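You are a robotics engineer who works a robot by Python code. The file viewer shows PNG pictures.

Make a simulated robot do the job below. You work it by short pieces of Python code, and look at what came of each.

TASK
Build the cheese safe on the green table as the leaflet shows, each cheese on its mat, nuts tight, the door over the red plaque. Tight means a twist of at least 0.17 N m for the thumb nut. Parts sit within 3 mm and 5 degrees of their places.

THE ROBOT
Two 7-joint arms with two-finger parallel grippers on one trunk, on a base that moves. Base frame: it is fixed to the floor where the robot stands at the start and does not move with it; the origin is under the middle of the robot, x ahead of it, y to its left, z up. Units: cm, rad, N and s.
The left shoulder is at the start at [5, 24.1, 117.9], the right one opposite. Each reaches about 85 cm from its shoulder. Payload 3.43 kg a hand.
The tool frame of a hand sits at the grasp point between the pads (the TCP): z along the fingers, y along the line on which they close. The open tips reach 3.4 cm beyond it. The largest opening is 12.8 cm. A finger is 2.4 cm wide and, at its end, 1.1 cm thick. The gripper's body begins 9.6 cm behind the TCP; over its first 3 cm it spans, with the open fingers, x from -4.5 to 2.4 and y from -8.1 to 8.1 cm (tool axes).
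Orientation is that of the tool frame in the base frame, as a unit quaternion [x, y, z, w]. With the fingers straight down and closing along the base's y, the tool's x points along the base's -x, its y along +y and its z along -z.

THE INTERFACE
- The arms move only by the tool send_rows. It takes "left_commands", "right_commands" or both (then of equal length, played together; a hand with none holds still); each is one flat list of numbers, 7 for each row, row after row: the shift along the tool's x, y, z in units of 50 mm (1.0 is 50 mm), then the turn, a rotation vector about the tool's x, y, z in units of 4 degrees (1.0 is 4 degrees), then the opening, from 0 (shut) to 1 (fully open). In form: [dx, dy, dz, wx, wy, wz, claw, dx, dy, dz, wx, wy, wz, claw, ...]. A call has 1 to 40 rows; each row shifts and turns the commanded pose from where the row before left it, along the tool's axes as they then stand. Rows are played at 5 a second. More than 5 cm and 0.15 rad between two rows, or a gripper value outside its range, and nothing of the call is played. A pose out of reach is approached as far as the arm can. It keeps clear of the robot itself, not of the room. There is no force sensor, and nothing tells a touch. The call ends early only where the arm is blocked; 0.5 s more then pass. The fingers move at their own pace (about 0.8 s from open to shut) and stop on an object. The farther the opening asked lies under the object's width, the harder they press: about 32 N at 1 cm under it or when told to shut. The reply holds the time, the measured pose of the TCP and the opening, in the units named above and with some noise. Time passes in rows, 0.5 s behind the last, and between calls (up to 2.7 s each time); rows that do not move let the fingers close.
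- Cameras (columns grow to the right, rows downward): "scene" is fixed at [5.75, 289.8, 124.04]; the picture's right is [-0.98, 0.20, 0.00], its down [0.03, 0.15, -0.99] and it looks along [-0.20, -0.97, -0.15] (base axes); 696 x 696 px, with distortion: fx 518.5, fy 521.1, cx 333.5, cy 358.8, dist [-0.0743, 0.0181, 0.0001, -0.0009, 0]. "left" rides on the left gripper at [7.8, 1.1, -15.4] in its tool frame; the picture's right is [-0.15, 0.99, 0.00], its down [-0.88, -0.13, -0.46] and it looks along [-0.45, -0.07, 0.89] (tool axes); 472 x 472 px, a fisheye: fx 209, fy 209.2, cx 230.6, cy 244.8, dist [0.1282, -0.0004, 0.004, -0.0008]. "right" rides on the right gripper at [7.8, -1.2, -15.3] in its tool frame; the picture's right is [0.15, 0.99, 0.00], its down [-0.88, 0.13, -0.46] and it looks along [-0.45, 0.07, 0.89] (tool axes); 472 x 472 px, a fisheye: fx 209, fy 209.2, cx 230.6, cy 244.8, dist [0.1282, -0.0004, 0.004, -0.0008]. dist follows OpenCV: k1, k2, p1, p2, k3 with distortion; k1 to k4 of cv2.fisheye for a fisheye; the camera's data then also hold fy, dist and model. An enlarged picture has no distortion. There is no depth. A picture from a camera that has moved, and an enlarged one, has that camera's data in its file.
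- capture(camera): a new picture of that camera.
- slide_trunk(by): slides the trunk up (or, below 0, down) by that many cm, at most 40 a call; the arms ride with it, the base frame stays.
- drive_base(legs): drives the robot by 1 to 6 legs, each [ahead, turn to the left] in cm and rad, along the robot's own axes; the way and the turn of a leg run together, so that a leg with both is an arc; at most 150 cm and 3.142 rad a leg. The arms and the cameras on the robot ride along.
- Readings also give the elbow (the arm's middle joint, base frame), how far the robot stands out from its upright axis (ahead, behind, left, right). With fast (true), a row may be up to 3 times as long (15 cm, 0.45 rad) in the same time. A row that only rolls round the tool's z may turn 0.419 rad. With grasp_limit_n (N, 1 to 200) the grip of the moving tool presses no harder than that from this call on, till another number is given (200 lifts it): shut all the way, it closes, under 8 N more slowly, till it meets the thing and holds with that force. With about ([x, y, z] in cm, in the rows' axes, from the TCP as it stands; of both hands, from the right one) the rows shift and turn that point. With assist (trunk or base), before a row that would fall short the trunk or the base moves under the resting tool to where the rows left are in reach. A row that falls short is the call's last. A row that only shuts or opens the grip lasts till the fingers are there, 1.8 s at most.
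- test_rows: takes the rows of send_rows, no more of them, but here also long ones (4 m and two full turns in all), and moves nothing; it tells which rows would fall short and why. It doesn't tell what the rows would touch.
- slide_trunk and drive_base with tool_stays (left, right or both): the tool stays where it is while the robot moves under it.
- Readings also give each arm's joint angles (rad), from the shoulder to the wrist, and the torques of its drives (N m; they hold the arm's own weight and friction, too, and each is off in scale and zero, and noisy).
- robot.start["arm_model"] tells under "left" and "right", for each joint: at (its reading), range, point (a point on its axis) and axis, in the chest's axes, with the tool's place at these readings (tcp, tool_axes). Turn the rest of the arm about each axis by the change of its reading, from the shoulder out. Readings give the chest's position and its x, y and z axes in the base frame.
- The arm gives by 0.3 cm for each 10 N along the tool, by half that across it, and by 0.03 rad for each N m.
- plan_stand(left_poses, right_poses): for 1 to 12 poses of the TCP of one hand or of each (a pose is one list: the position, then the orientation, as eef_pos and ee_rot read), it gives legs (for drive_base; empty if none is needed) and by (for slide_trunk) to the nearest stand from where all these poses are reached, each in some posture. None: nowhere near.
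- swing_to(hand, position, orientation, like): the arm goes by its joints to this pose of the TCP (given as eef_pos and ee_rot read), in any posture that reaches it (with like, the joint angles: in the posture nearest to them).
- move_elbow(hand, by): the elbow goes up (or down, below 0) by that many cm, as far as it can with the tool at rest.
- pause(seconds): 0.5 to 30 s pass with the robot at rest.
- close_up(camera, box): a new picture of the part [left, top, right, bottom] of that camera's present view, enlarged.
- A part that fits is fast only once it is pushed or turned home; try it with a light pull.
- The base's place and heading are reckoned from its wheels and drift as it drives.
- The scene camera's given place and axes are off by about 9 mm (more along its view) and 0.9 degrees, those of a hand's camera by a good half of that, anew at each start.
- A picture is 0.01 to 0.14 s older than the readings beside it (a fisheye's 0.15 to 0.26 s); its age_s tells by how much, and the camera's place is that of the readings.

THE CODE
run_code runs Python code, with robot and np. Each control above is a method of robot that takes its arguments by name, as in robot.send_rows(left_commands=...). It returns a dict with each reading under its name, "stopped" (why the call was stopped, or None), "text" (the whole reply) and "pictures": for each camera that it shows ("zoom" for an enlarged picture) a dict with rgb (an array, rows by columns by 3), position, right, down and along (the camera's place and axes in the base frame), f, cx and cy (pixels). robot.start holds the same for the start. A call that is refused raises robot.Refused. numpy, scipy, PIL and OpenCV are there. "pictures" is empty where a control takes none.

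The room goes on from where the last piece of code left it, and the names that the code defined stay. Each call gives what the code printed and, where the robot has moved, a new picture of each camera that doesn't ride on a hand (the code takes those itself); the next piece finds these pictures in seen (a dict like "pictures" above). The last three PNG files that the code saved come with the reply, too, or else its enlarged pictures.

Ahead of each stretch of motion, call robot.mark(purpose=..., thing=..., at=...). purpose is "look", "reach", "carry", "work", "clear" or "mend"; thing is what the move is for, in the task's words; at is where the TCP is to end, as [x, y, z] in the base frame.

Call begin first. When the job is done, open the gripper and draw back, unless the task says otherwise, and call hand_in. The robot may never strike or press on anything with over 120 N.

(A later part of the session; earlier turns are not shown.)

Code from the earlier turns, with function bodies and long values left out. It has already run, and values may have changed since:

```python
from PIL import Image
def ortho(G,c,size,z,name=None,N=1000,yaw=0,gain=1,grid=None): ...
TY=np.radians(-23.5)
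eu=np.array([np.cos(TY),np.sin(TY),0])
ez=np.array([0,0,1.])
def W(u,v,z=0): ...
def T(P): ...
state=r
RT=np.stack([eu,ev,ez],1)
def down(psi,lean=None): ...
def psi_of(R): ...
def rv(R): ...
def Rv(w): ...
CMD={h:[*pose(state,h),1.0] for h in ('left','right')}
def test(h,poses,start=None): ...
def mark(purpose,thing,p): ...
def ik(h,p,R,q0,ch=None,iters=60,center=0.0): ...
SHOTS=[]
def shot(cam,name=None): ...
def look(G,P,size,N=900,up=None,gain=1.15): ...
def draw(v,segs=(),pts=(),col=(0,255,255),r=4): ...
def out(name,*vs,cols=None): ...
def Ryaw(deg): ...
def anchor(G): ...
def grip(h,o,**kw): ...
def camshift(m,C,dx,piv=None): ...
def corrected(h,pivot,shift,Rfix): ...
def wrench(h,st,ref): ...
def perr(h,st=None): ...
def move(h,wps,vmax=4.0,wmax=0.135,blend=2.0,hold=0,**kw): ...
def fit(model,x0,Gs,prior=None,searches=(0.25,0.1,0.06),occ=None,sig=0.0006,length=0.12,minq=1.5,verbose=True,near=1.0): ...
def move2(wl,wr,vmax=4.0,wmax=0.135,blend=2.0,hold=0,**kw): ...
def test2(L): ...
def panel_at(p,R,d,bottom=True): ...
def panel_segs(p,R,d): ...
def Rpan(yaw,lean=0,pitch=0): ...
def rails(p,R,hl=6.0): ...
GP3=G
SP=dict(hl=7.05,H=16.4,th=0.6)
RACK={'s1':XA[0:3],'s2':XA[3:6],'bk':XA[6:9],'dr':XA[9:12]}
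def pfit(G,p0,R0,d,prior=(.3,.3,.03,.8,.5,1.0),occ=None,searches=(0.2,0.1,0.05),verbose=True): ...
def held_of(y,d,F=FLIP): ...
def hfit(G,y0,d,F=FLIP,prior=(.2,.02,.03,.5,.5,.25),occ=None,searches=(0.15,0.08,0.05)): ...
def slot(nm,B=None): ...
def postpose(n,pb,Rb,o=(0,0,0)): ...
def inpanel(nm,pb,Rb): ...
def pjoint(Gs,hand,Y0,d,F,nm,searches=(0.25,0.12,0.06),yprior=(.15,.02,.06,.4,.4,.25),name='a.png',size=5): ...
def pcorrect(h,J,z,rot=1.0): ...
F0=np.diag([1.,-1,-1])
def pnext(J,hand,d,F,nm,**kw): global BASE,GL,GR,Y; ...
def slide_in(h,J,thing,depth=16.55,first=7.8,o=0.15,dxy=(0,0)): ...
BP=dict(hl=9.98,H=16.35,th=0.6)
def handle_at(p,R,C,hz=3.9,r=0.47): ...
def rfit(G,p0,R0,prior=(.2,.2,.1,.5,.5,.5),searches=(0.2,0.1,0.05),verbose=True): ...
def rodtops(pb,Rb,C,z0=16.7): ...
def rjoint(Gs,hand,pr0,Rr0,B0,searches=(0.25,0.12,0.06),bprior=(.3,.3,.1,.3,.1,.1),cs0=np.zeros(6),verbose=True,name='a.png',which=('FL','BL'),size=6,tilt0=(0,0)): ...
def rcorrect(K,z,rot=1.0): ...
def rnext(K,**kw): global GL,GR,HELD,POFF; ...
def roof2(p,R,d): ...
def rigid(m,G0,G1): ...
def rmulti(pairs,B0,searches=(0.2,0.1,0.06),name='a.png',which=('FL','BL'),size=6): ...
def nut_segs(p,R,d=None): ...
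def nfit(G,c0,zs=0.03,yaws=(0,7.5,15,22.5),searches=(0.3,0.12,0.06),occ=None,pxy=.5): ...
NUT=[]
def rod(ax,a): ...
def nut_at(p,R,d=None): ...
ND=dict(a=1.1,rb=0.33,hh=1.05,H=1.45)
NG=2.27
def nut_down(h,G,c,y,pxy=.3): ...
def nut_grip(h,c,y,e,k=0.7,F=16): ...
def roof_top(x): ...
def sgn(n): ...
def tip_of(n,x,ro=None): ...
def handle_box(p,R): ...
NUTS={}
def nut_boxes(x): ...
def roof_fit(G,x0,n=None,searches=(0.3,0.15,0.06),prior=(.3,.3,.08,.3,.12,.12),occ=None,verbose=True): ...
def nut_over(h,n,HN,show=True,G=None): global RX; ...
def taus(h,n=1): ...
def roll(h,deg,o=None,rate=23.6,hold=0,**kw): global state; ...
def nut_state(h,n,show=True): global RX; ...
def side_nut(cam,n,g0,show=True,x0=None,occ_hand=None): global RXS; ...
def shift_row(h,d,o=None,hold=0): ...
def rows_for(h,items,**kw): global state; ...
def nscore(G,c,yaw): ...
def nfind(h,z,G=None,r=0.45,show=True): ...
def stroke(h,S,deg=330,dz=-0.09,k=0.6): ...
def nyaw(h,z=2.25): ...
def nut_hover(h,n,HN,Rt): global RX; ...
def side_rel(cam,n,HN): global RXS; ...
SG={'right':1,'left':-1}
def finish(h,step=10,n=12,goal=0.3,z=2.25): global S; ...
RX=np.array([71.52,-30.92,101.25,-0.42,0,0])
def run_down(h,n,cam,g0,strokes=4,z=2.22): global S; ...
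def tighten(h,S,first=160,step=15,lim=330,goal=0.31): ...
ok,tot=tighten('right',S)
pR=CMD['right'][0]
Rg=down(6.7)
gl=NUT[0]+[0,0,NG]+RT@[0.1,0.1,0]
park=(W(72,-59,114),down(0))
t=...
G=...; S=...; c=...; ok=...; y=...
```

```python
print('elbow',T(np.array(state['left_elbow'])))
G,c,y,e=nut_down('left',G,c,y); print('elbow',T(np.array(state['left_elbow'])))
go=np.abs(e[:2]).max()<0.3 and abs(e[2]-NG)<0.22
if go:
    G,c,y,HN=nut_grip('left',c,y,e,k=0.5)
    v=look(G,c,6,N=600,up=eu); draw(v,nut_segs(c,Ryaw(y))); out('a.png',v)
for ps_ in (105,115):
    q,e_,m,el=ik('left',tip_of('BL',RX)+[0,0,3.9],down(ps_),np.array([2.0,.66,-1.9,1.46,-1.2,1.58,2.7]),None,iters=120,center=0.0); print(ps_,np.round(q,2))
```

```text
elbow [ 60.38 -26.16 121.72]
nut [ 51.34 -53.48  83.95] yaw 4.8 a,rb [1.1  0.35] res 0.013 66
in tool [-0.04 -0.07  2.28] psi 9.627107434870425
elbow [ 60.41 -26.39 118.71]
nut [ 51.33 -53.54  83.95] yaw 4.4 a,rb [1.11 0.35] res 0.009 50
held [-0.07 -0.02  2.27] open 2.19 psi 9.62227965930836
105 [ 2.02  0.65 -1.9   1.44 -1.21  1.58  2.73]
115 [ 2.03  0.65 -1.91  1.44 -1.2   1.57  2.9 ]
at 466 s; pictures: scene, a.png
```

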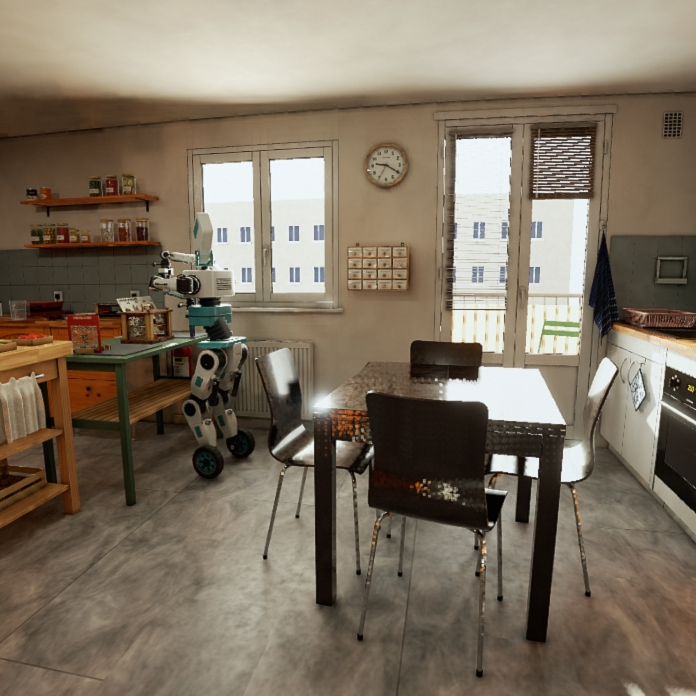

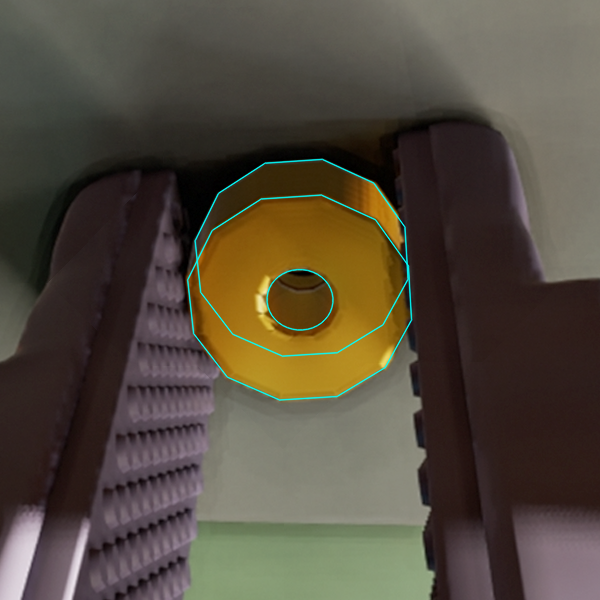

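```python
RX=np.array([71.45,-30.98,101.2,-0.4,0,0])
Rt=down(110); tg=tip_of('BL',RX)+[0,0,4.3+ND['H']]-Rt@HN+RT@[0,0.1,0]; p0=CMD['left'][0]
wp=[dict(p=p0+[0,0,6],v=3),dict(p=W(52.5,-51,108.5),R=down(22)),dict(p=W(62,-38,113),R=down(62)),dict(p=W(76,-23,112.5),R=down(102)),dict(p=tg+[0,0,0.6],R=Rt,v=3),dict(p=tg,v=1.5)]
t=test('left',[(w['p'],w.get('R',CMD['left'][1] if i==0 else Rt)) for i,w in enumerate(wp)]+[(tg-[0,0,5],Rt)]+[(tg-[0,0,5],down(110-a)) for a in (110,220,330)])
if 'every' in t['text']:
    mark('carry','thumb nut',tg-[0,0,4.8])
    ok=move('left',wp,vmax=4.5,wmax=0.145,hold=2)
    S=nfind('left',HN[2],r=0.3,show=False); HN=S['e'].copy()
    G,bot,tip,tilt=nut_hover('left','BL',HN,Rt); print(tilt)
```

```text
every row is in reach
t 470.1 rows 22 chest z 118.17
left T [ 79.67 -19.57 110.08] psi 110.1 open 2.18 | err [-0.11 -0.09 -0.07] deg [0.15 0.06 0.1 ] q [2.033, 0.641, -1.798, 1.396, -1.22, 1.693, 2.813] tau [14.31, -0.85, 5.77, -1.93, -0.17, 0.02, -0.05]
nut in tool [-0.07 -0.02  2.27] flats-psi -4.9 res 0.010
fit [71.607, -31.196, 101.109, -0.624, 0.073, -0.037] 
 sd [0.008, 0.005, 0.018, 0.033, 0.063, 0.102] [(67, 67, 0.38)]
tip in tool [-0.38  0.11  8.02]
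[-0.14 -0.05  0.  ]
at 470 s; pictures: scene, b.png
```

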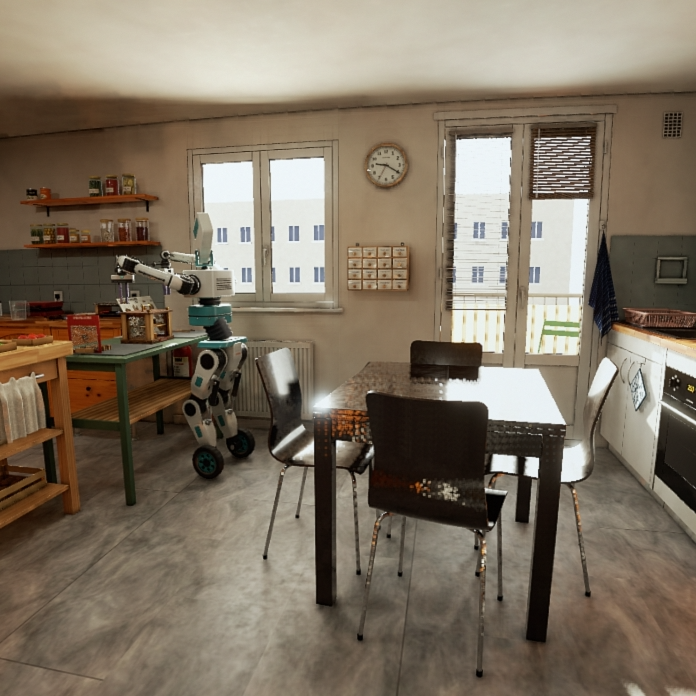

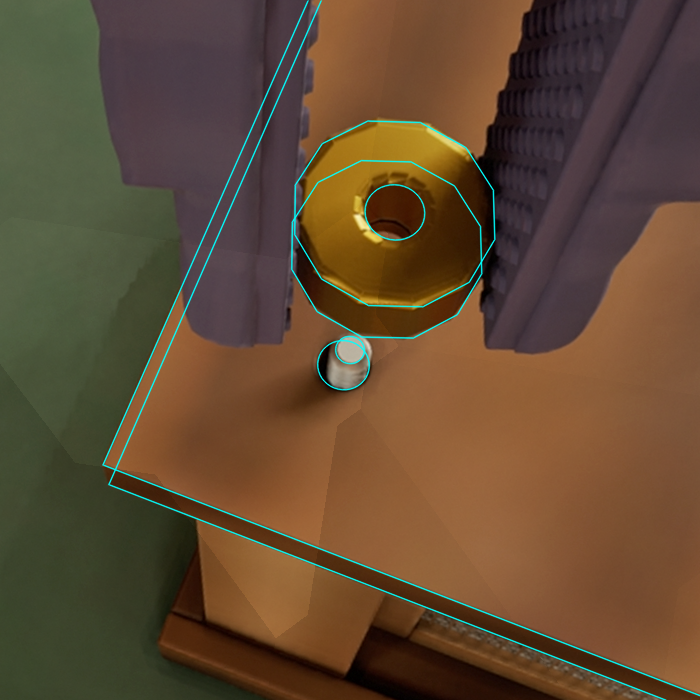

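```python
p,R=corrected('left',bot,tip+[0,0,0.22]-bot,np.eye(3))
ok=move('left',[dict(p=p,R=R,v=1.6)],blend=1.0,hold=2)
bot,tip,tilt=nut_over('left','BL',HN)
```

```text
t 471.4 rows 6 chest z 118.17
left T [ 79.88 -19.78 105.99] psi 110.1 open 2.18 | err [-0.13 -0.06 -0.08] deg [0.2  0.17 0.1 ] q [1.967, 0.656, -1.819, 1.442, -1.262, 1.614, 2.834] tau [14.52, -1.13, 5.7, -2.03, -0.1, 0.1, -0.05]
roof [ 71.7  -31.2  101.2   -0.34   0.17  -0.03] 
nut bottom - tip [-0.03 -0.06  0.16] turn needed [ 0.03 -0.09]
at 471 s; pictures: scene, a.png
```

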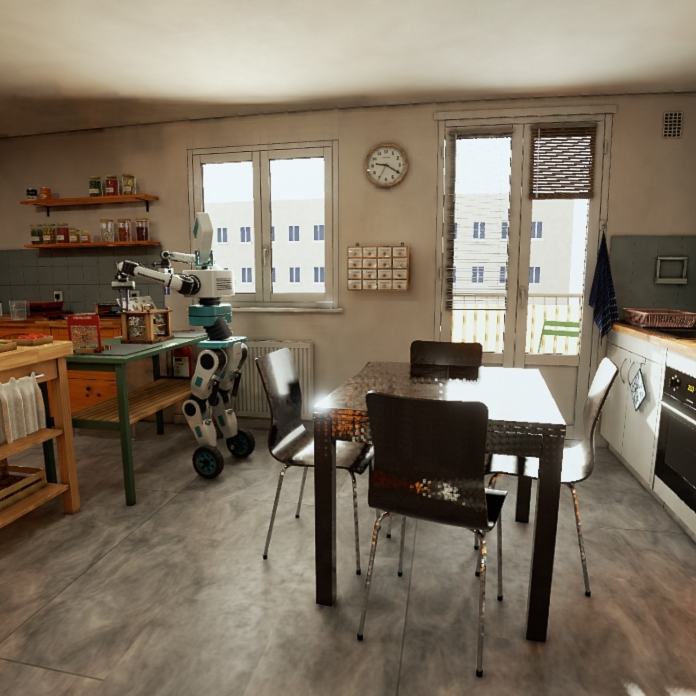

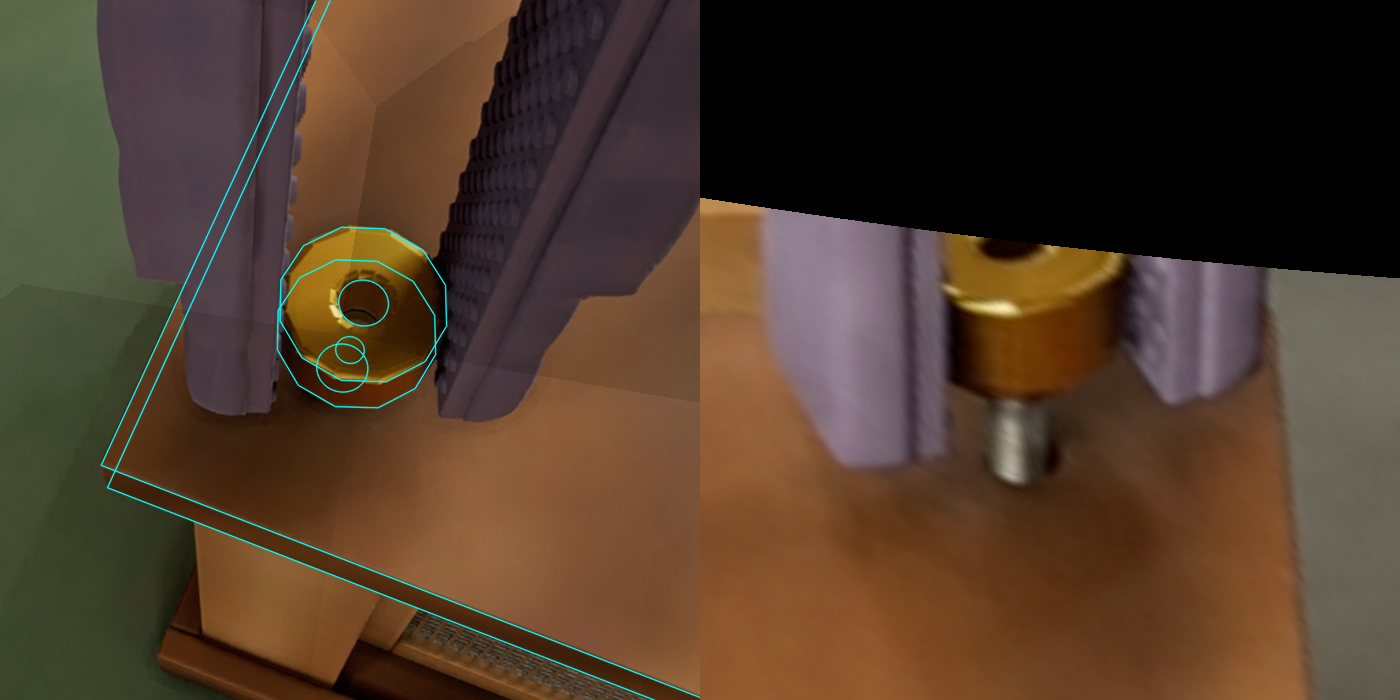

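```python
ref=state; e0=perr('left'); p=CMD['left'][0]+RT@[0.025,0.04,-0.08]
ok=move('left',[dict(p=p,n=1),dict(p=p-[0,0,0.77],n=2)],blend=0.01,hold=2)
print('lag',perr('left')-e0,'wrench',wrench('left',state,ref))
S=nfind('left',HN[2],r=0.3,show=False)
bot,tip,tilt=nut_over('left','BL',S['e'])
```

```text
t 472.7 rows 6 chest z 118.18
left T [ 79.97 -19.78 105.25] psi 110.1 open 2.15 | err [-0.06 -0.1   0.03] deg [0.2  0.17 0.1 ] q [1.957, 0.658, -1.822, 1.447, -1.267, 1.602, 2.834] tau [13.68, -1.54, 5.16, -2.1, -0.35, -0.18, -0.02]
lag [ 0.06 -0.04  0.11] wrench (array([-1.87,  1.27,  2.14]), array([-0.25, -0.07, -0.03]))
nut in tool [-0.02 -0.02  2.27] flats-psi -1.8 res 0.011
roof [ 71.67 -31.22 101.17  -0.33   0.18  -0.02] 
nut bottom - tip [-0.   -0.02 -0.56] turn needed [-0.   -0.19]
at 473 s; pictures: scene, a.png
```

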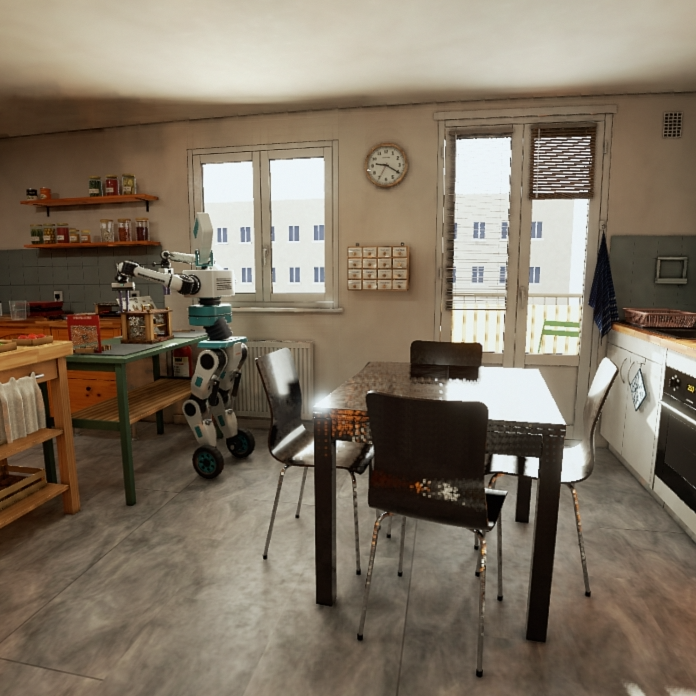

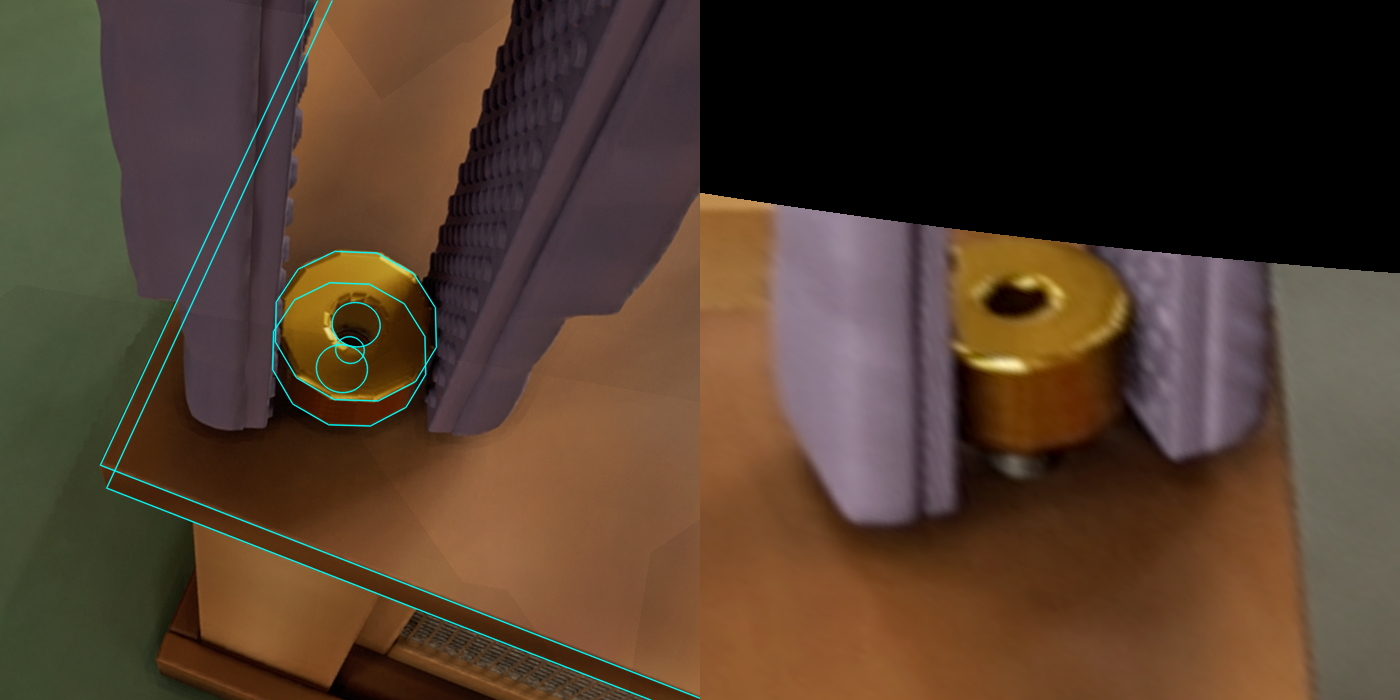

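```python
ok=run_down('left','BL',None,0.45,z=2.25); print(ok)
```

```text
t 476.2 q [1.756, 0.679, -1.52, 1.454, -1.445, 1.749, -2.89] tau [14.93, 0.93, 5.81, -0.94, -0.21, 0.68, -0.03] err [-0.09 -0.14  0.05] [-0.02 -0.26  0.1 ] open 2.05 None 
t 479.9 q [1.967, 0.66, -1.838, 1.452, -1.264, 1.59, 2.836] tau [13.98, -1.39, 5.85, -2.27, -0.14, 0.19, -0.05] err [-0.09 -0.09  0.07] [-0.24  0.09 -0.1 ] open 3.48 None 
nut in tool [-0.07 -0.13  2.25] flats-psi -14.0 res 0.012
t 484.3 q [1.761, 0.675, -1.522, 1.449, -1.44, 1.761, -2.889] tau [15.75, -2.04, 7.29, -1.11, -0.33, -1.25, -0.07] err [-0.11  0.04 -0.12] [ 0.08  0.35 -0.06] open 2.08 None 
t 488.3 q [1.95, 0.661, -1.813, 1.454, -1.278, 1.602, 2.845] tau [13.83, -1.51, 5.84, -1.84, -0.1, 0.09, -0.05] err [ 0.08 -0.12 -0.08] [-0.17 -0.16 -0.26] open 3.46 None 
nut in tool [ 0.01 -0.02  2.34] flats-psi -6.1 res 0.012
t 492.7 q [1.744, 0.677, -1.501, 1.452, -1.454, 1.768, -2.885] tau [15.41, -1.72, 6.99, -1.0, 0.04, -0.46, -0.09] err [-0.16  0.2  -0.16] [ 0.02  0.26 -0.16] open 2.1 None 
t 496.7 q [1.941, 0.665, -1.801, 1.456, -1.286, 1.606, 2.841] tau [13.97, -1.1, 5.72, -1.59, -0.19, 0.0, -0.01] err [-0.07 -0.17  0.06] [-0.17 -0.16  0.06] open 3.44 None 
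nut in tool [ 0.03 -0.04  2.34] flats-psi 8.2 res 0.010
t 501.2 q [1.752, 0.679, -1.513, 1.456, -1.449, 1.758, -2.89] tau [15.12, -1.71, 6.94, -0.9, -0.08, -0.56, -0.06] err [-0.09  0.04 -0.11] [ 0.1  -0.06  0.1 ] open 2.07 None 
t 505.1 q [1.944, 0.668, -1.81, 1.459, -1.283, 1.599, 2.841] tau [13.88, -1.34, 5.82, -2.1, -0.15, 0.15, -0.05] err [-0.11 -0.05  0.11] [-0.09 -0.24 -0.01] open 3.49 None 
nut in tool [-0.03 -0.05  2.34] flats-psi -6.5 res 0.010
True
at 505 s; pictures: scene, a.png
```

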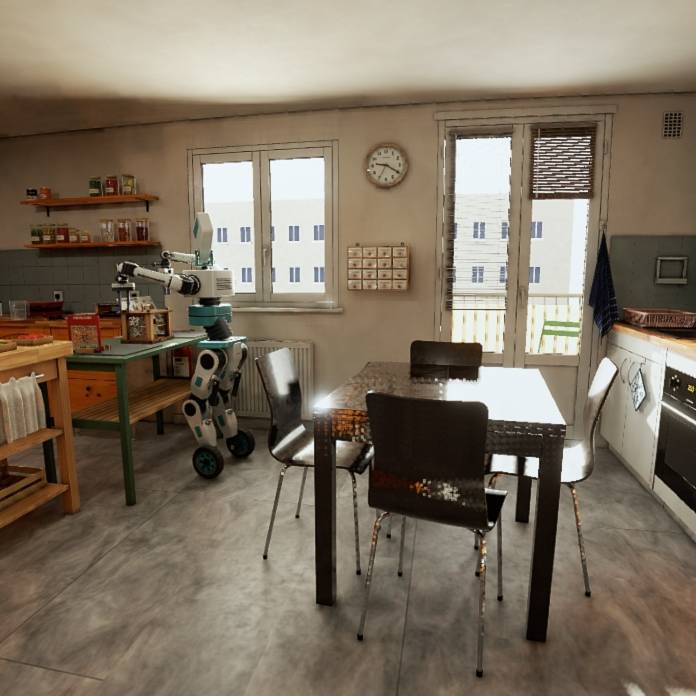

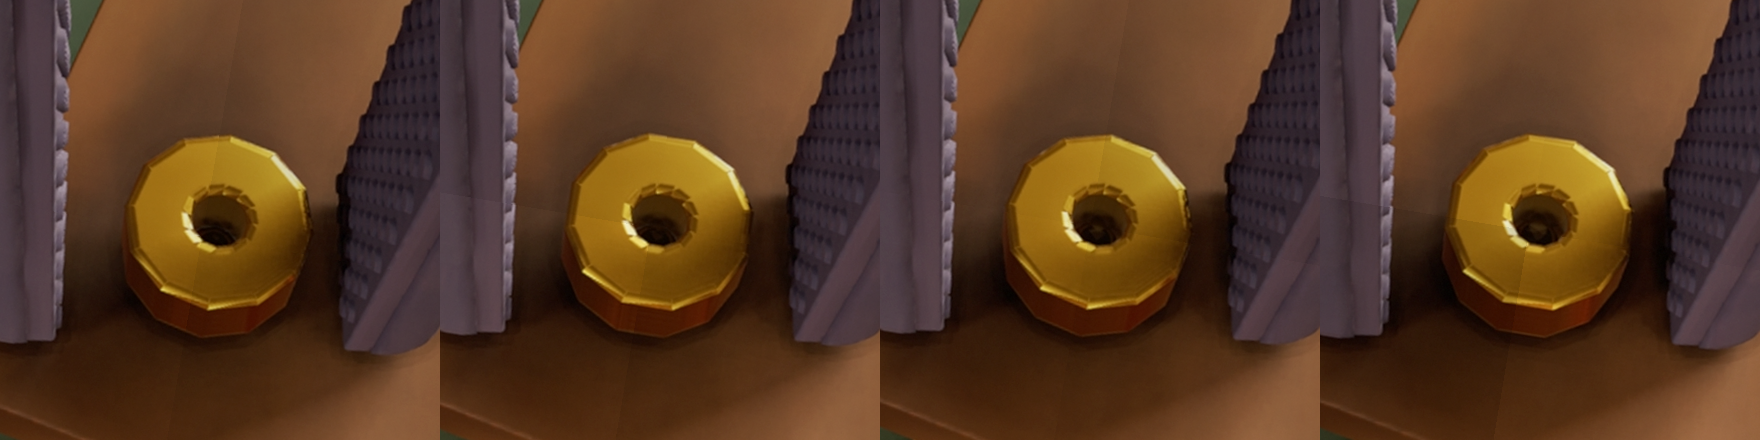

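```python
ok,tot=tighten('left',S,first=170,goal=0.32); print(ok,tot)
```

```text
t 507.9 q [1.82, 0.677, -1.627, 1.454, -1.388, 1.698, -0.103] tau [15.16, -0.72, 6.84, -1.42, 0.21, -0.42, 0.0] err [-0.1   0.06 -0.05] [-0.15 -0.17 -0.15] open 2.05 None 
nut in tool [-0.06  0.    2.25] flats-psi -1.4 res 0.012
  nut yaw 28.7
t 508.6 q [1.808, 0.679, -1.607, 1.456, -1.398, 1.705, -0.365] tau [15.53, -1.48, 7.41, -1.42, 0.04, -0.64, -0.04] err [-0.12  0.06 -0.05] [-0.09 -0.07  0.1 ] open 2.05 None 
nut in tool [-0.19 -0.02  2.25] flats-psi 5.4 res 0.012
  nut yaw 20.3
t 509.2 q [1.798, 0.677, -1.592, 1.456, -1.408, 1.716, -0.616] tau [15.65, -1.66, 7.3, -1.14, -0.28, -0.65, -0.09] err [-0.13  0.05 -0.06] [-0.03 -0.16 -0.4 ] open 2.05 None 
nut in tool [-0.19 -0.01  2.25] flats-psi 6.3 res 0.011
  nut yaw 6.7
t 509.8 q [1.785, 0.681, -1.573, 1.457, -1.417, 1.723, -0.873] tau [15.99, -2.13, 6.63, -1.35, -0.12, -0.69, -0.26] err [-0.15  0.04 -0.05] [-0.15  0.05 -0.71] open 2.05 None 
nut in tool [-0.2  -0.01  2.25] flats-psi 6.2 res 0.011
  nut yaw 21.8
t 510.4 q [1.803, 0.677, -1.597, 1.457, -1.403, 1.714, -1.016] tau [15.67, -2.25, 7.32, -1.4, -0.23, -0.51, -0.35] err [-0.16 -0.06 -0.05] [ 0.04 -0.11 -0.55] open 2.04 None 
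nut in tool [-0.21 -0.01  2.25] flats-psi 7.4 res 0.012
  nut yaw 14.8
True 223
at 510 s; pictures: scene, a.png
```

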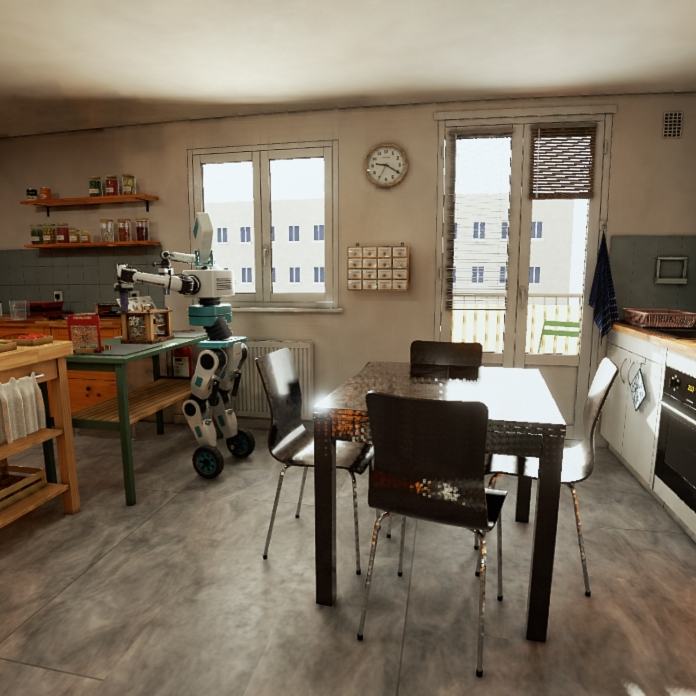

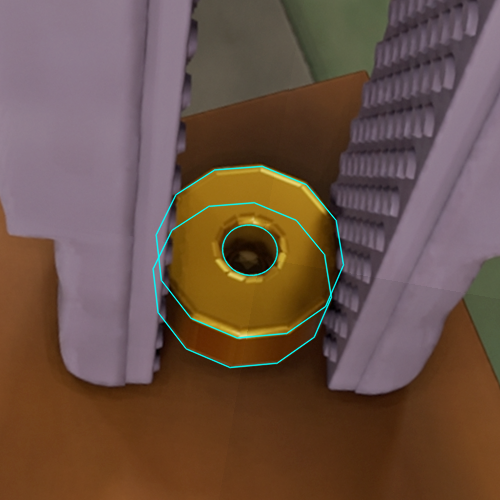

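```python
NUTS['BL']=1.45; p0=CMD['left'][0]; print(psi_of(CMD['left'][1]))
r=RACK['dr']; r0=W(r[0]-0.4,r[1]-0.15,82.5); g=r0+[0,0,20.8+1.2]; Rg=down(359.5)
wp=[dict(p=p0+[0,0,5],v=3),dict(p=W(78,0,112),R=down(305),o=0.2),dict(p=g+RT@[0,-6,6],R=down(357))]
t=test('left',[(w['p'],w.get('R',CMD['left'][1])) for w in wp]+[(g+[0,0,4],Rg),(g,Rg),(g+[0,0,5],Rg),(W(73,10,119),down(345)),(W(66,-8,126),down(300)),(W(63.2,-27,126),down(270)),(W(63.2,-31,125),down(270)),(W(63.2,-31,105.4),down(270))])
if 'every' in t['text']:
    mark('clear','thumb nut',p0+[0,0,5]); grip('left',0.28,quiet=True); S=nyaw('left')
    mark('reach','door',g)
    ok=move('left',wp,vmax=4.5,wmax=0.145,hold=2)
    G=shot('left'); GD1=G; occ=sum([rails(W(RACK[n][0]-.3,RACK[n][1]-.1,82.5),Rpan(-.5)) for n in RACK],[])
    occ=[(b[0]+[0,0,.5],b[1],(b[2][0],b[2][1],1.3)) for b in occ]
    xd=fit(lambda x,G: panel_at(W(x[0],x[1],82.5),Rpan(x[2]),dict(hl=x[3],H=x[4],th=0.6)),[*T(r0)[:2],-0.4,9.98,20.75],[G],prior=[.5,.5,.5,.05,.3],searches=(0.5,0.3,0.15,0.06),occ=occ)
    v=look(G,r0+[0,0,12],50,N=1100,up=-eu); draw(v,panel_segs(W(xd[0],xd[1],82.5),Rpan(xd[2]),dict(hl=xd[3],H=xd[4],th=.6))); out('a.png',v)
```

```text
-112.99999999999999
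every row is in reach
nut in tool [-0.3   0.11  2.25] flats-psi 10.3 res 0.012
  nut yaw 17.3
t 515.2 rows 19 chest z 118.16
left T [ 76.61  18.39 110.41] psi -3.0 open 2.56 | err [ 0.   -0.04 -0.09] deg [0.07 0.25 0.04] q [1.997, 1.251, -1.611, 1.093, -1.623, 1.96, -0.061] tau [10.18, -5.49, 4.73, 0.52, -0.2, 0.1, 0.01]
fit [77.028, 24.799, -0.596, 9.984, 19.819] 
 sd [0.051, 0.023, 0.061, 0.05, 0.061] [(40, 40, 0.47)]
at 515 s; pictures: scene, a.png
```

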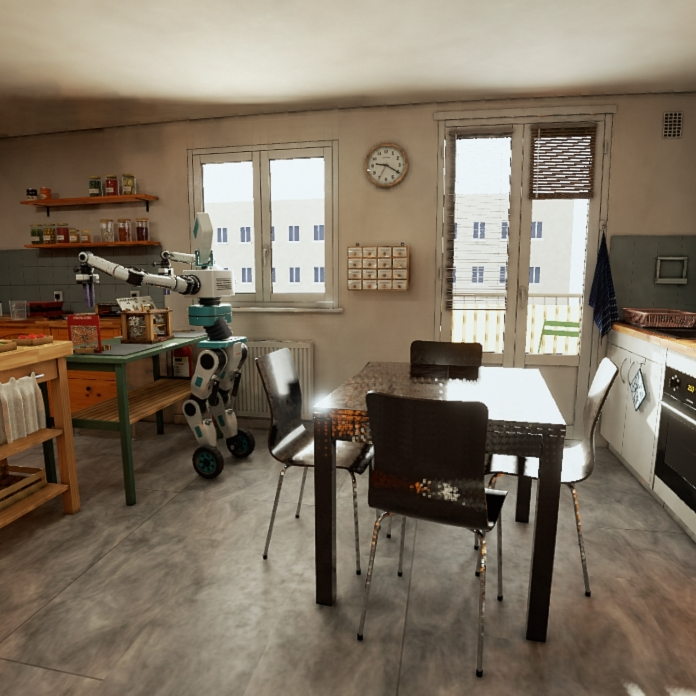

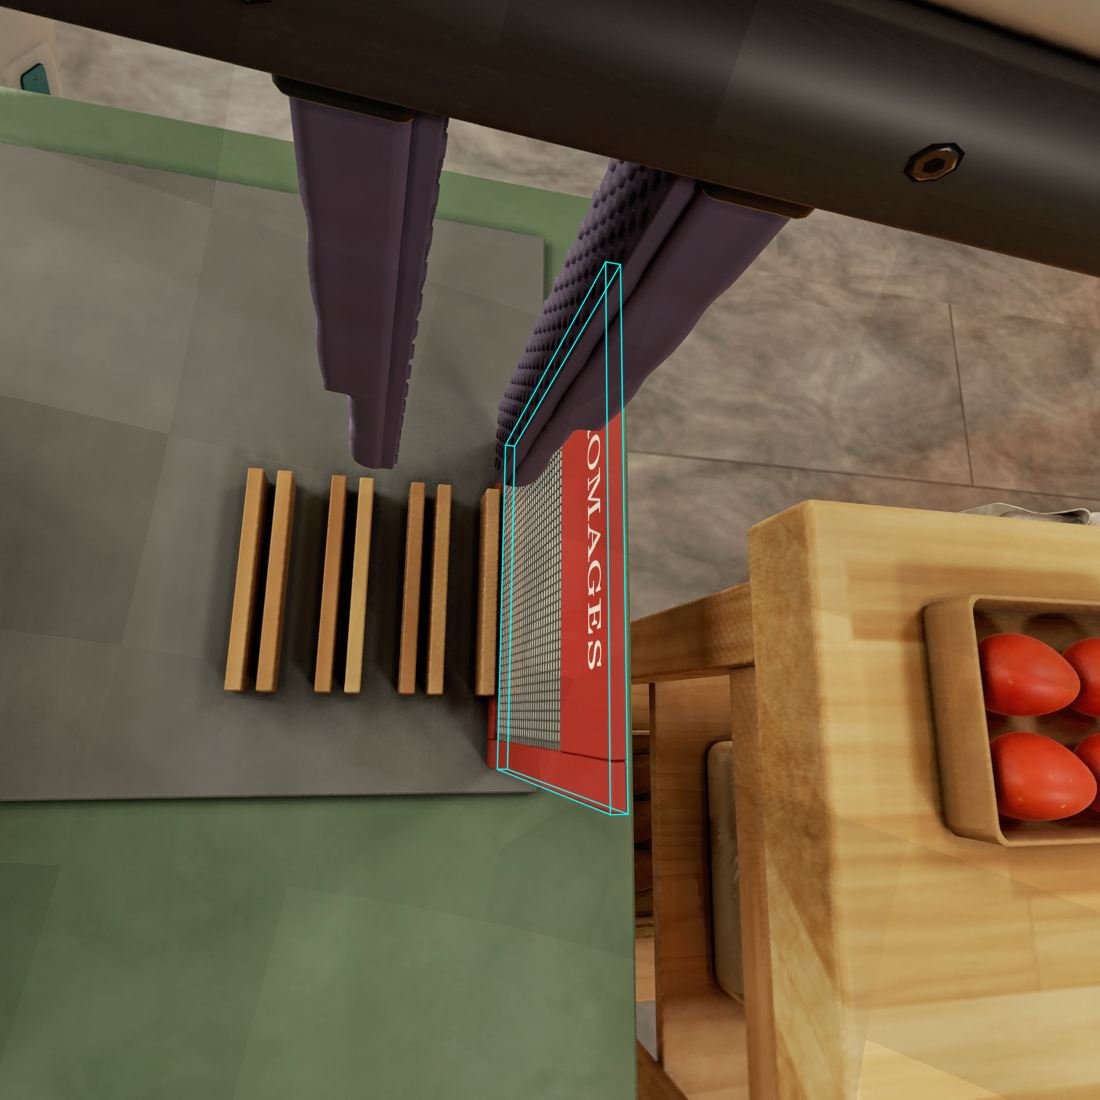

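```python
Gd=[[G for G in SHOTS if G['cam']=='left' and abs(G['clock']-t)<0.2][-1] for t in (251.9,253.9,216.1)]+[GP3]
oth=lambda G:[panel_at(W(RACK[n][0]-(0.3 if G['clock']>240 else 0),RACK[n][1],82.5),Rpan(-.5),BP if n=='bk' else SP)[2][0] for n in (['bk'] if 240<G['clock']<300 else ['s1','s2','bk'] if G['clock']<240 else [])]
def dm(x,G):
    m=panel_at(W(x[0],x[1],82.5),Rpan(x[2]),dict(hl=x[3],H=x[4],th=0.6)); m=(m[0],m[1],m[2]+oth(G))
    if G is GD1: return m
    i=[k for k,g in enumerate(Gd) if g is G][0]; return camshift(m,G['full']['position'],x[5+6*i:11+6*i])
sh0=[np.r_[RT@[0,0.1,0],0,0,0]]*2+[np.r_[RT@[0.3,0.15,0],0,0,0]]*2
xd=fit(dm,np.r_[76.65,24.2,-0.5,9.98,21.0,np.ravel(sh0)],[GD1]+Gd,prior=[.3,.2,.4,.05,.3]+[.2,.2,.06,.12,.12,.25]*4,searches=(0.3,0.2,0.1,0.06),occ=occ,verbose=False); print(xd[:5],xd[5:].reshape(4,6))
vs=[]
for G in [GD1]+Gd[:3]:
    v=look(G,r0+[0,0,12],30,N=600,up=-eu); draw(v,pts=dm(xd,G)[0],r=1); vs.append(v)
out('a.png',*vs,cols=2)
```

```text
[76.93 24.38 -0.61  9.92 20.97] [[-0.2   0.37  0.02 -0.66 -0.09 -0.02]
 [-0.16  0.34 -0.   -0.66 -0.1  -0.15]
 [ 0.17  0.03 -0.06 -0.09  0.12  0.23]
 [ 0.08 -0.03 -0.1  -0.06  0.18  0.29]]
at 515 s; pictures: a.png
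```

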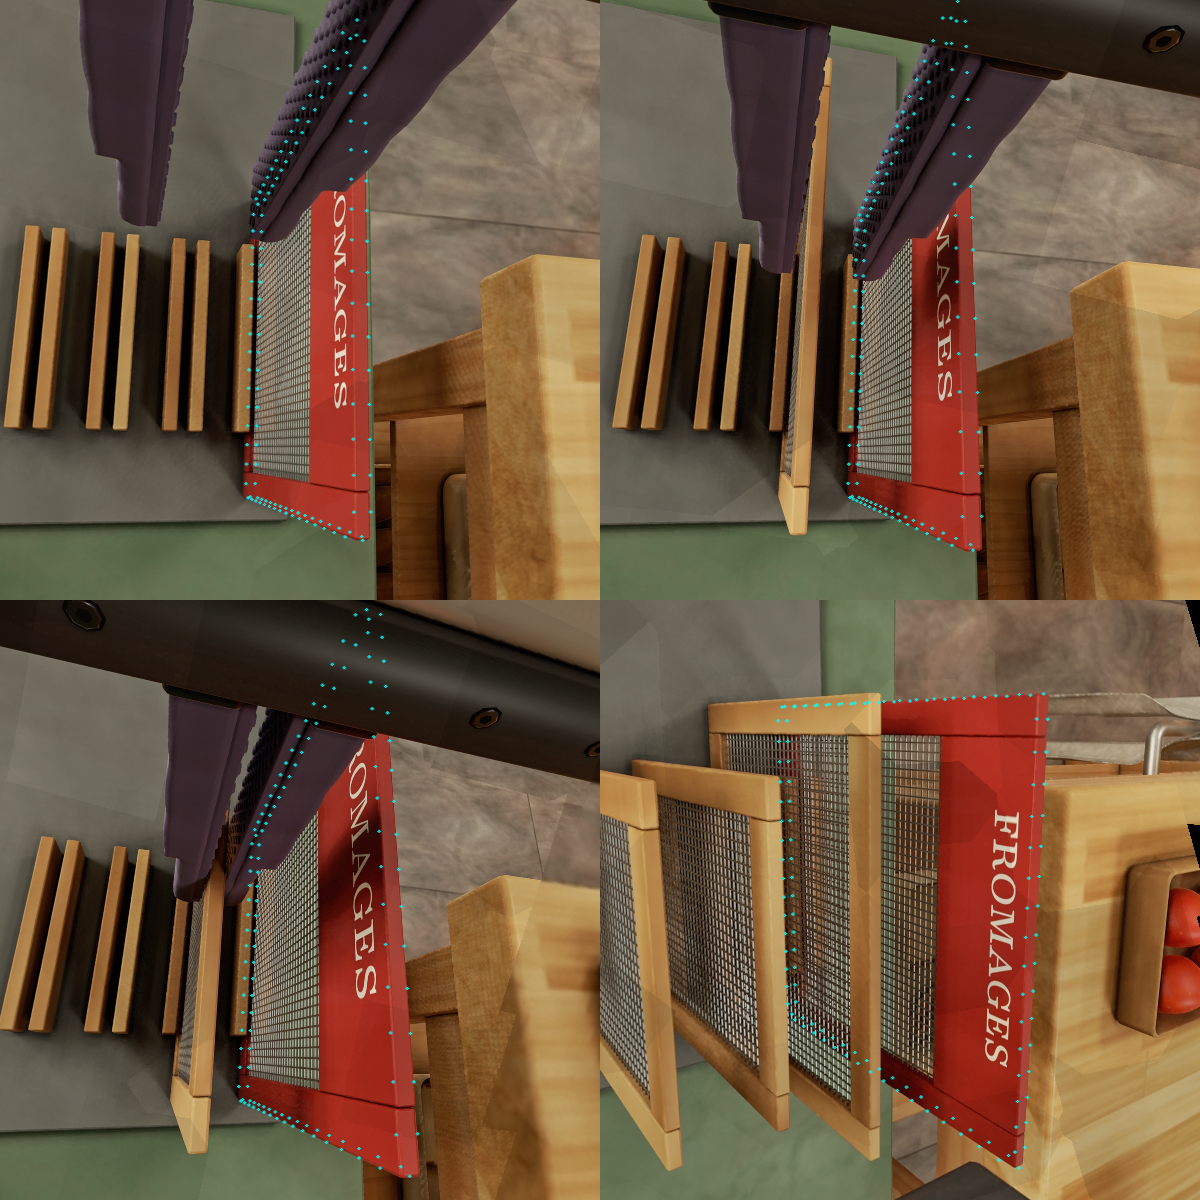

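```python
ok=move('left',[dict(p=W(76.8,24.4,108.4),R=down(359.4))],vmax=3,blend=1.0,hold=2)
G=shot('left'); GD2=G
def dm2(x,G):
    m=panel_at(W(x[0],x[1],82.5),Rpan(x[2],x[5]),dict(hl=x[3],H=x[4],th=0.6))
    return m if G is GD2 else camshift(m,G['full']['position'],x[6:12])
xd=fit(dm2,np.r_[76.9,24.2,-0.55,9.98,20.9,-0.3,np.zeros(6)],[GD2,GD1],prior=[.3,.2,.4,.03,.3,.5]+[.08]*3+[.15]*3,searches=(0.3,0.2,0.1,0.06),occ=occ)
vs=[]
for G in (GD2,GD1):
    v=look(G,r0+[0,0,14],30,N=900,up=-eu); draw(v,pts=dm2(xd,G)[0],r=1); vs.append(v)
out('a.png',*vs)
```

```text
t 516.5 rows 6 chest z 118.07
left T [ 76.77  24.29 108.4 ] psi -0.6 open 2.56 | err [-0.03 -0.11 -0.  ] deg [ 0.31  0.18 -0.03] q [2.018, 1.23, -1.716, 0.862, -1.646, 1.878, -0.241] tau [9.96, -5.41, 4.37, 0.61, -0.18, 0.05, 0.04]
fit [76.786, 24.056, -0.743, 9.984, 20.531, -1.111, 0.117, -0.002, 0.001, 0.126, -0.049, 0.122] 
 sd [0.02, 0.009, 0.021, 0.025, 0.052, 0.031, 0.041, 0.038, 0.068, 0.054, 0.06, 0.063] [(58, 55, 0.16), (40, 39, 0.24)]
at 517 s; pictures: scene, a.png
```

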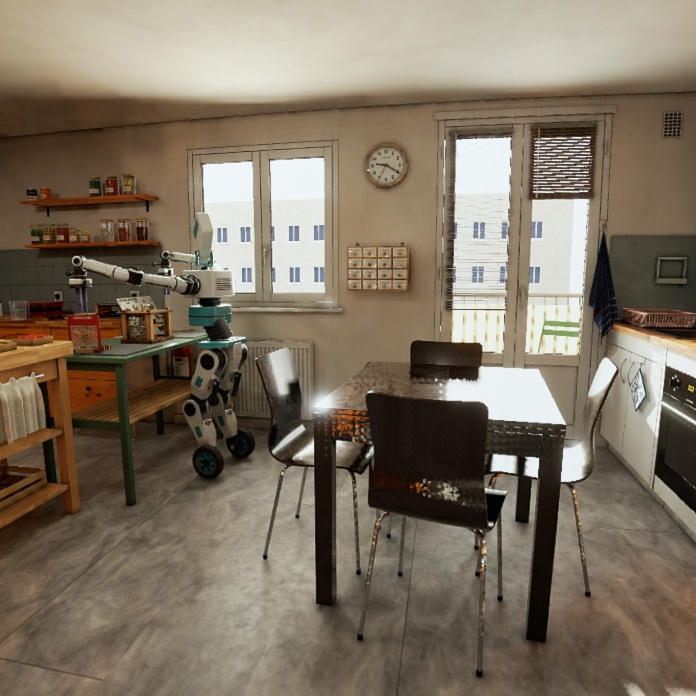

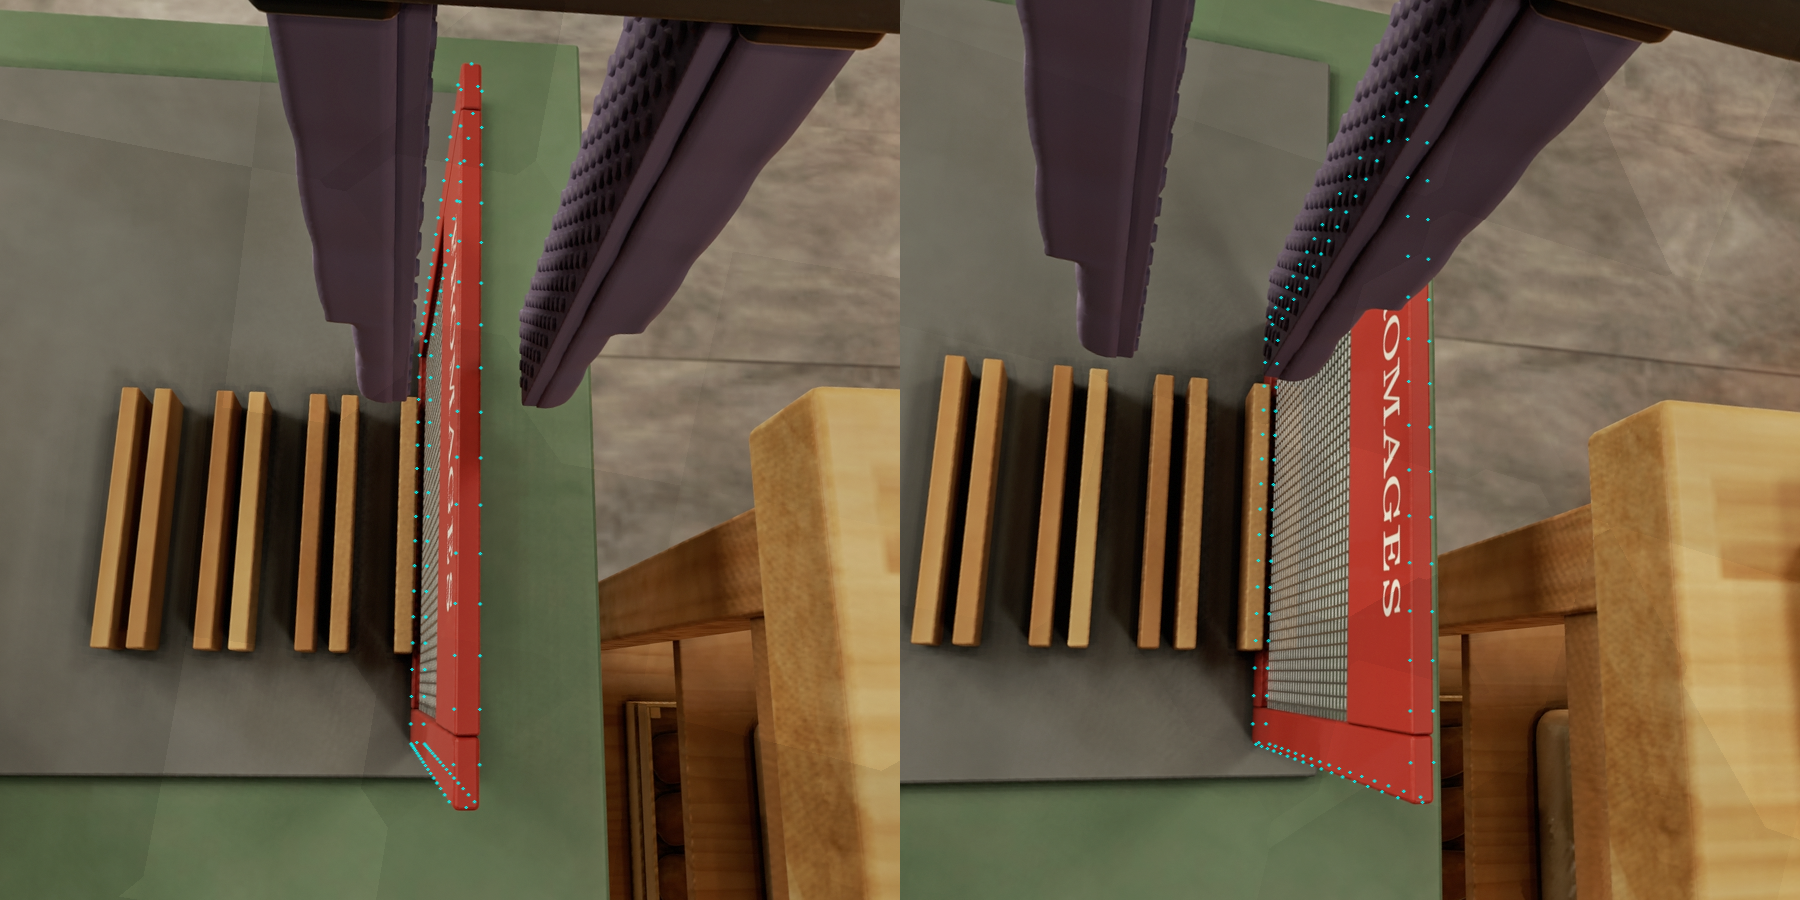

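```python
DP=dict(hl=9.98,H=20.55,th=0.6)
tp_,tR=G['tool']; gtop=W(xd[0],24.2,82.5+DP['H']); dp=gtop+[0,0,1.35]-tp_; print(T(dp))
ok=move('left',[dict(p=CMD['left'][0]+dp,R=Rv(RT@np.radians([-0.2,-0.1,-0.1]))@CMD['left'][1],v=2.0)],blend=1.0,quiet=True); grip('left',0.0,grasp_limit_n=200)
G=shot('left'); tp_,tR=G['tool']; top=tR.T@(gtop-tp_); print(top)
Y=hfit(G,[top[0],0,top[2],0,0,0],DP,F0,occ=occ,prior=(.2,.02,.06,.6,.5,.25)); HELD=held_of(Y,DP,F0)
pp,Rp=tp_+tR@HELD[0],tR@HELD[1]; print(T(pp),np.degrees(rv(RT.T@Rp)),HELD[0])
v=look(G,pp+[0,0,14],30,N=800,up=-eu); draw(v,panel_segs(pp,Rp,DP)); out('a.png',v)
```

```text
[ 0.16  5.86 -6.09]
NOTE {'stopped in row 6 (left hand)': 'the arm was blocked; the commanded pose is now the measured one'}
STOP stopped in row 6 (left hand): the arm was blocked; the commanded pose is now the measured one
left T [ 77.1   27.94 106.62] psi -1.3 open 2.73 | err [ 0.14 -2.31  4.31] deg [-2.97 -0.42 -0.65] q [1.941, 1.131, -1.703, 0.51, -1.618, 1.824, -0.492] tau [9.11, -3.46, 1.6, 0.33, -0.87, -0.65, -0.01]
t 519.6 rows 1 chest z 117.99
left T [ 76.93  28.05 106.47] psi -1.3 open 0.01 | err [-0.03 -2.2   4.16] deg [-2.43 -0.78 -0.65] q [1.946, 1.15, -1.703, 0.548, -1.627, 1.815, -0.475] tau [10.01, -4.56, 3.08, 0.75, -0.06, 0.01, 0.07]
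[-0.22  3.76  3.59]
fit [-0.148, -0.002, 3.591, 0.234, 0.317, -0.349] 
 sd [0.099, 0.02, 0.06, 0.059, 0.321, 0.094] [(20, 19, 0.47)]
[77.37 27.12 82.36] [-2.31 -1.21 -0.95] [-0.03 -0.09 24.14]
at 520 s; pictures: scene, a.png
```

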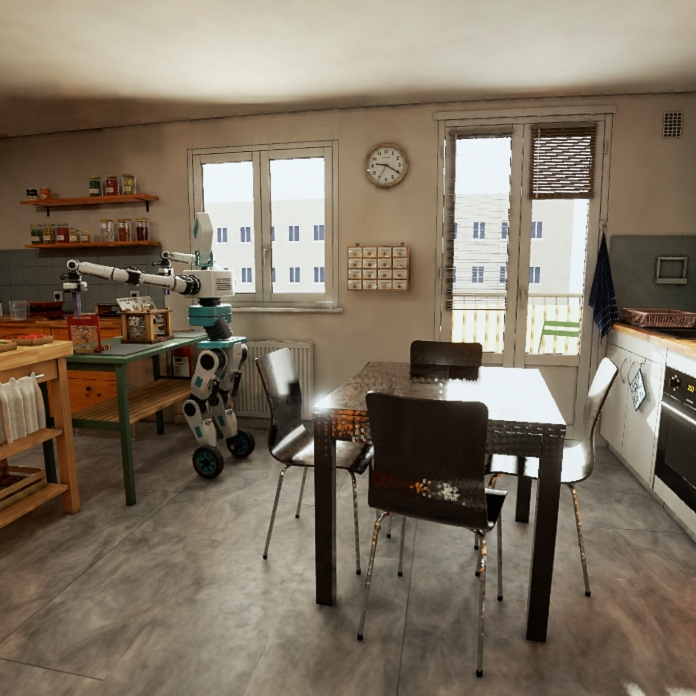

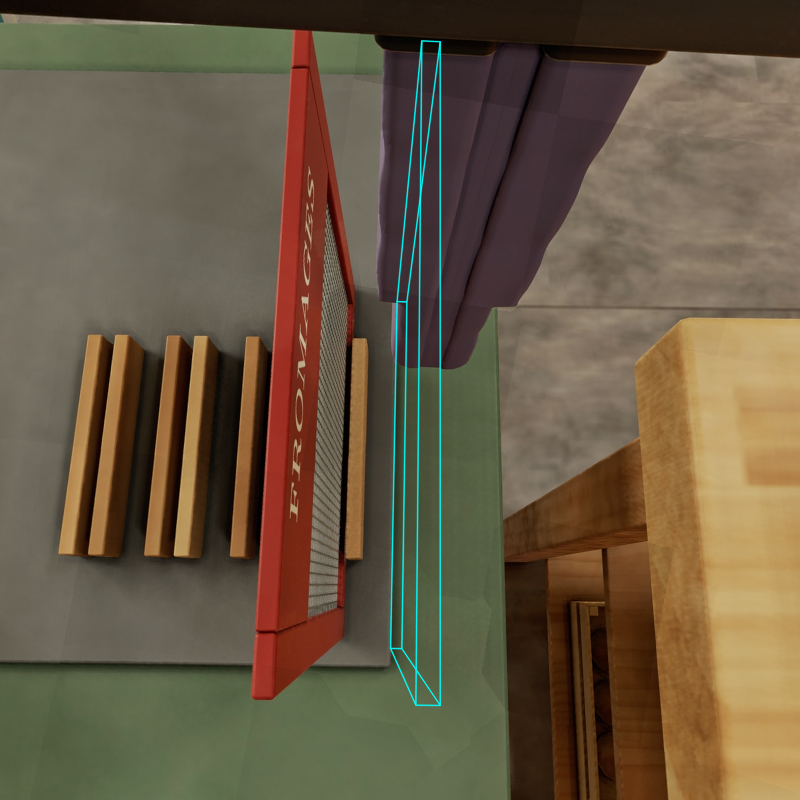

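```python
Gn=shot('left'); anchor(Gn); print(T(CMD['left'][0]),CMD['left'][2])
def dfit(Gx,x0,searches=(0.5,0.3,0.15,0.06)):
    return fit(lambda x,G: panel_at(W(x[0],x[1],82.5),Rpan(x[2],x[3]),DP),x0,[Gx],prior=[.4,.4,.6,1.5],searches=searches,occ=occ)
best=[]
for l0 in (-1.1,0,1.1):
    x=dfit(Gn,[76.8,24.15,-0.7,l0]); best.append(x)
x=best[0]
va=look(Gn,W(76.8,22,92),36,N=900,up=-eu); draw(va,panel_segs(W(x[0],x[1],82.5),Rpan(x[2],x[3]),DP))
oa=ortho(GD2,W(76.8,18,0),24,84.7,N=450,yaw=TY); ob=ortho(Gn,W(76.8,18,0),24,84.7,N=450,yaw=TY)
Image.fromarray(np.hstack([va['ov'],np.vstack([oa['rgb'],ob['rgb']])])).save('a.png')
```

```text
[ 77.04  28.11 106.48] 0.0
fit [76.422, 23.943, -0.736, -1.761] 
 sd [0.009, 0.007, 0.036, 0.021] [(54, 46, 0.43)]
fit [76.802, 23.981, -0.825, 0.385] 
 sd [0.009, 0.007, 0.027, 0.022] [(81, 69, 0.68)]
fit [76.802, 23.981, -0.825, 0.386] 
 sd [0.009, 0.007, 0.027, 0.022] [(81, 69, 0.69)]
at 520 s; pictures: a.png
```

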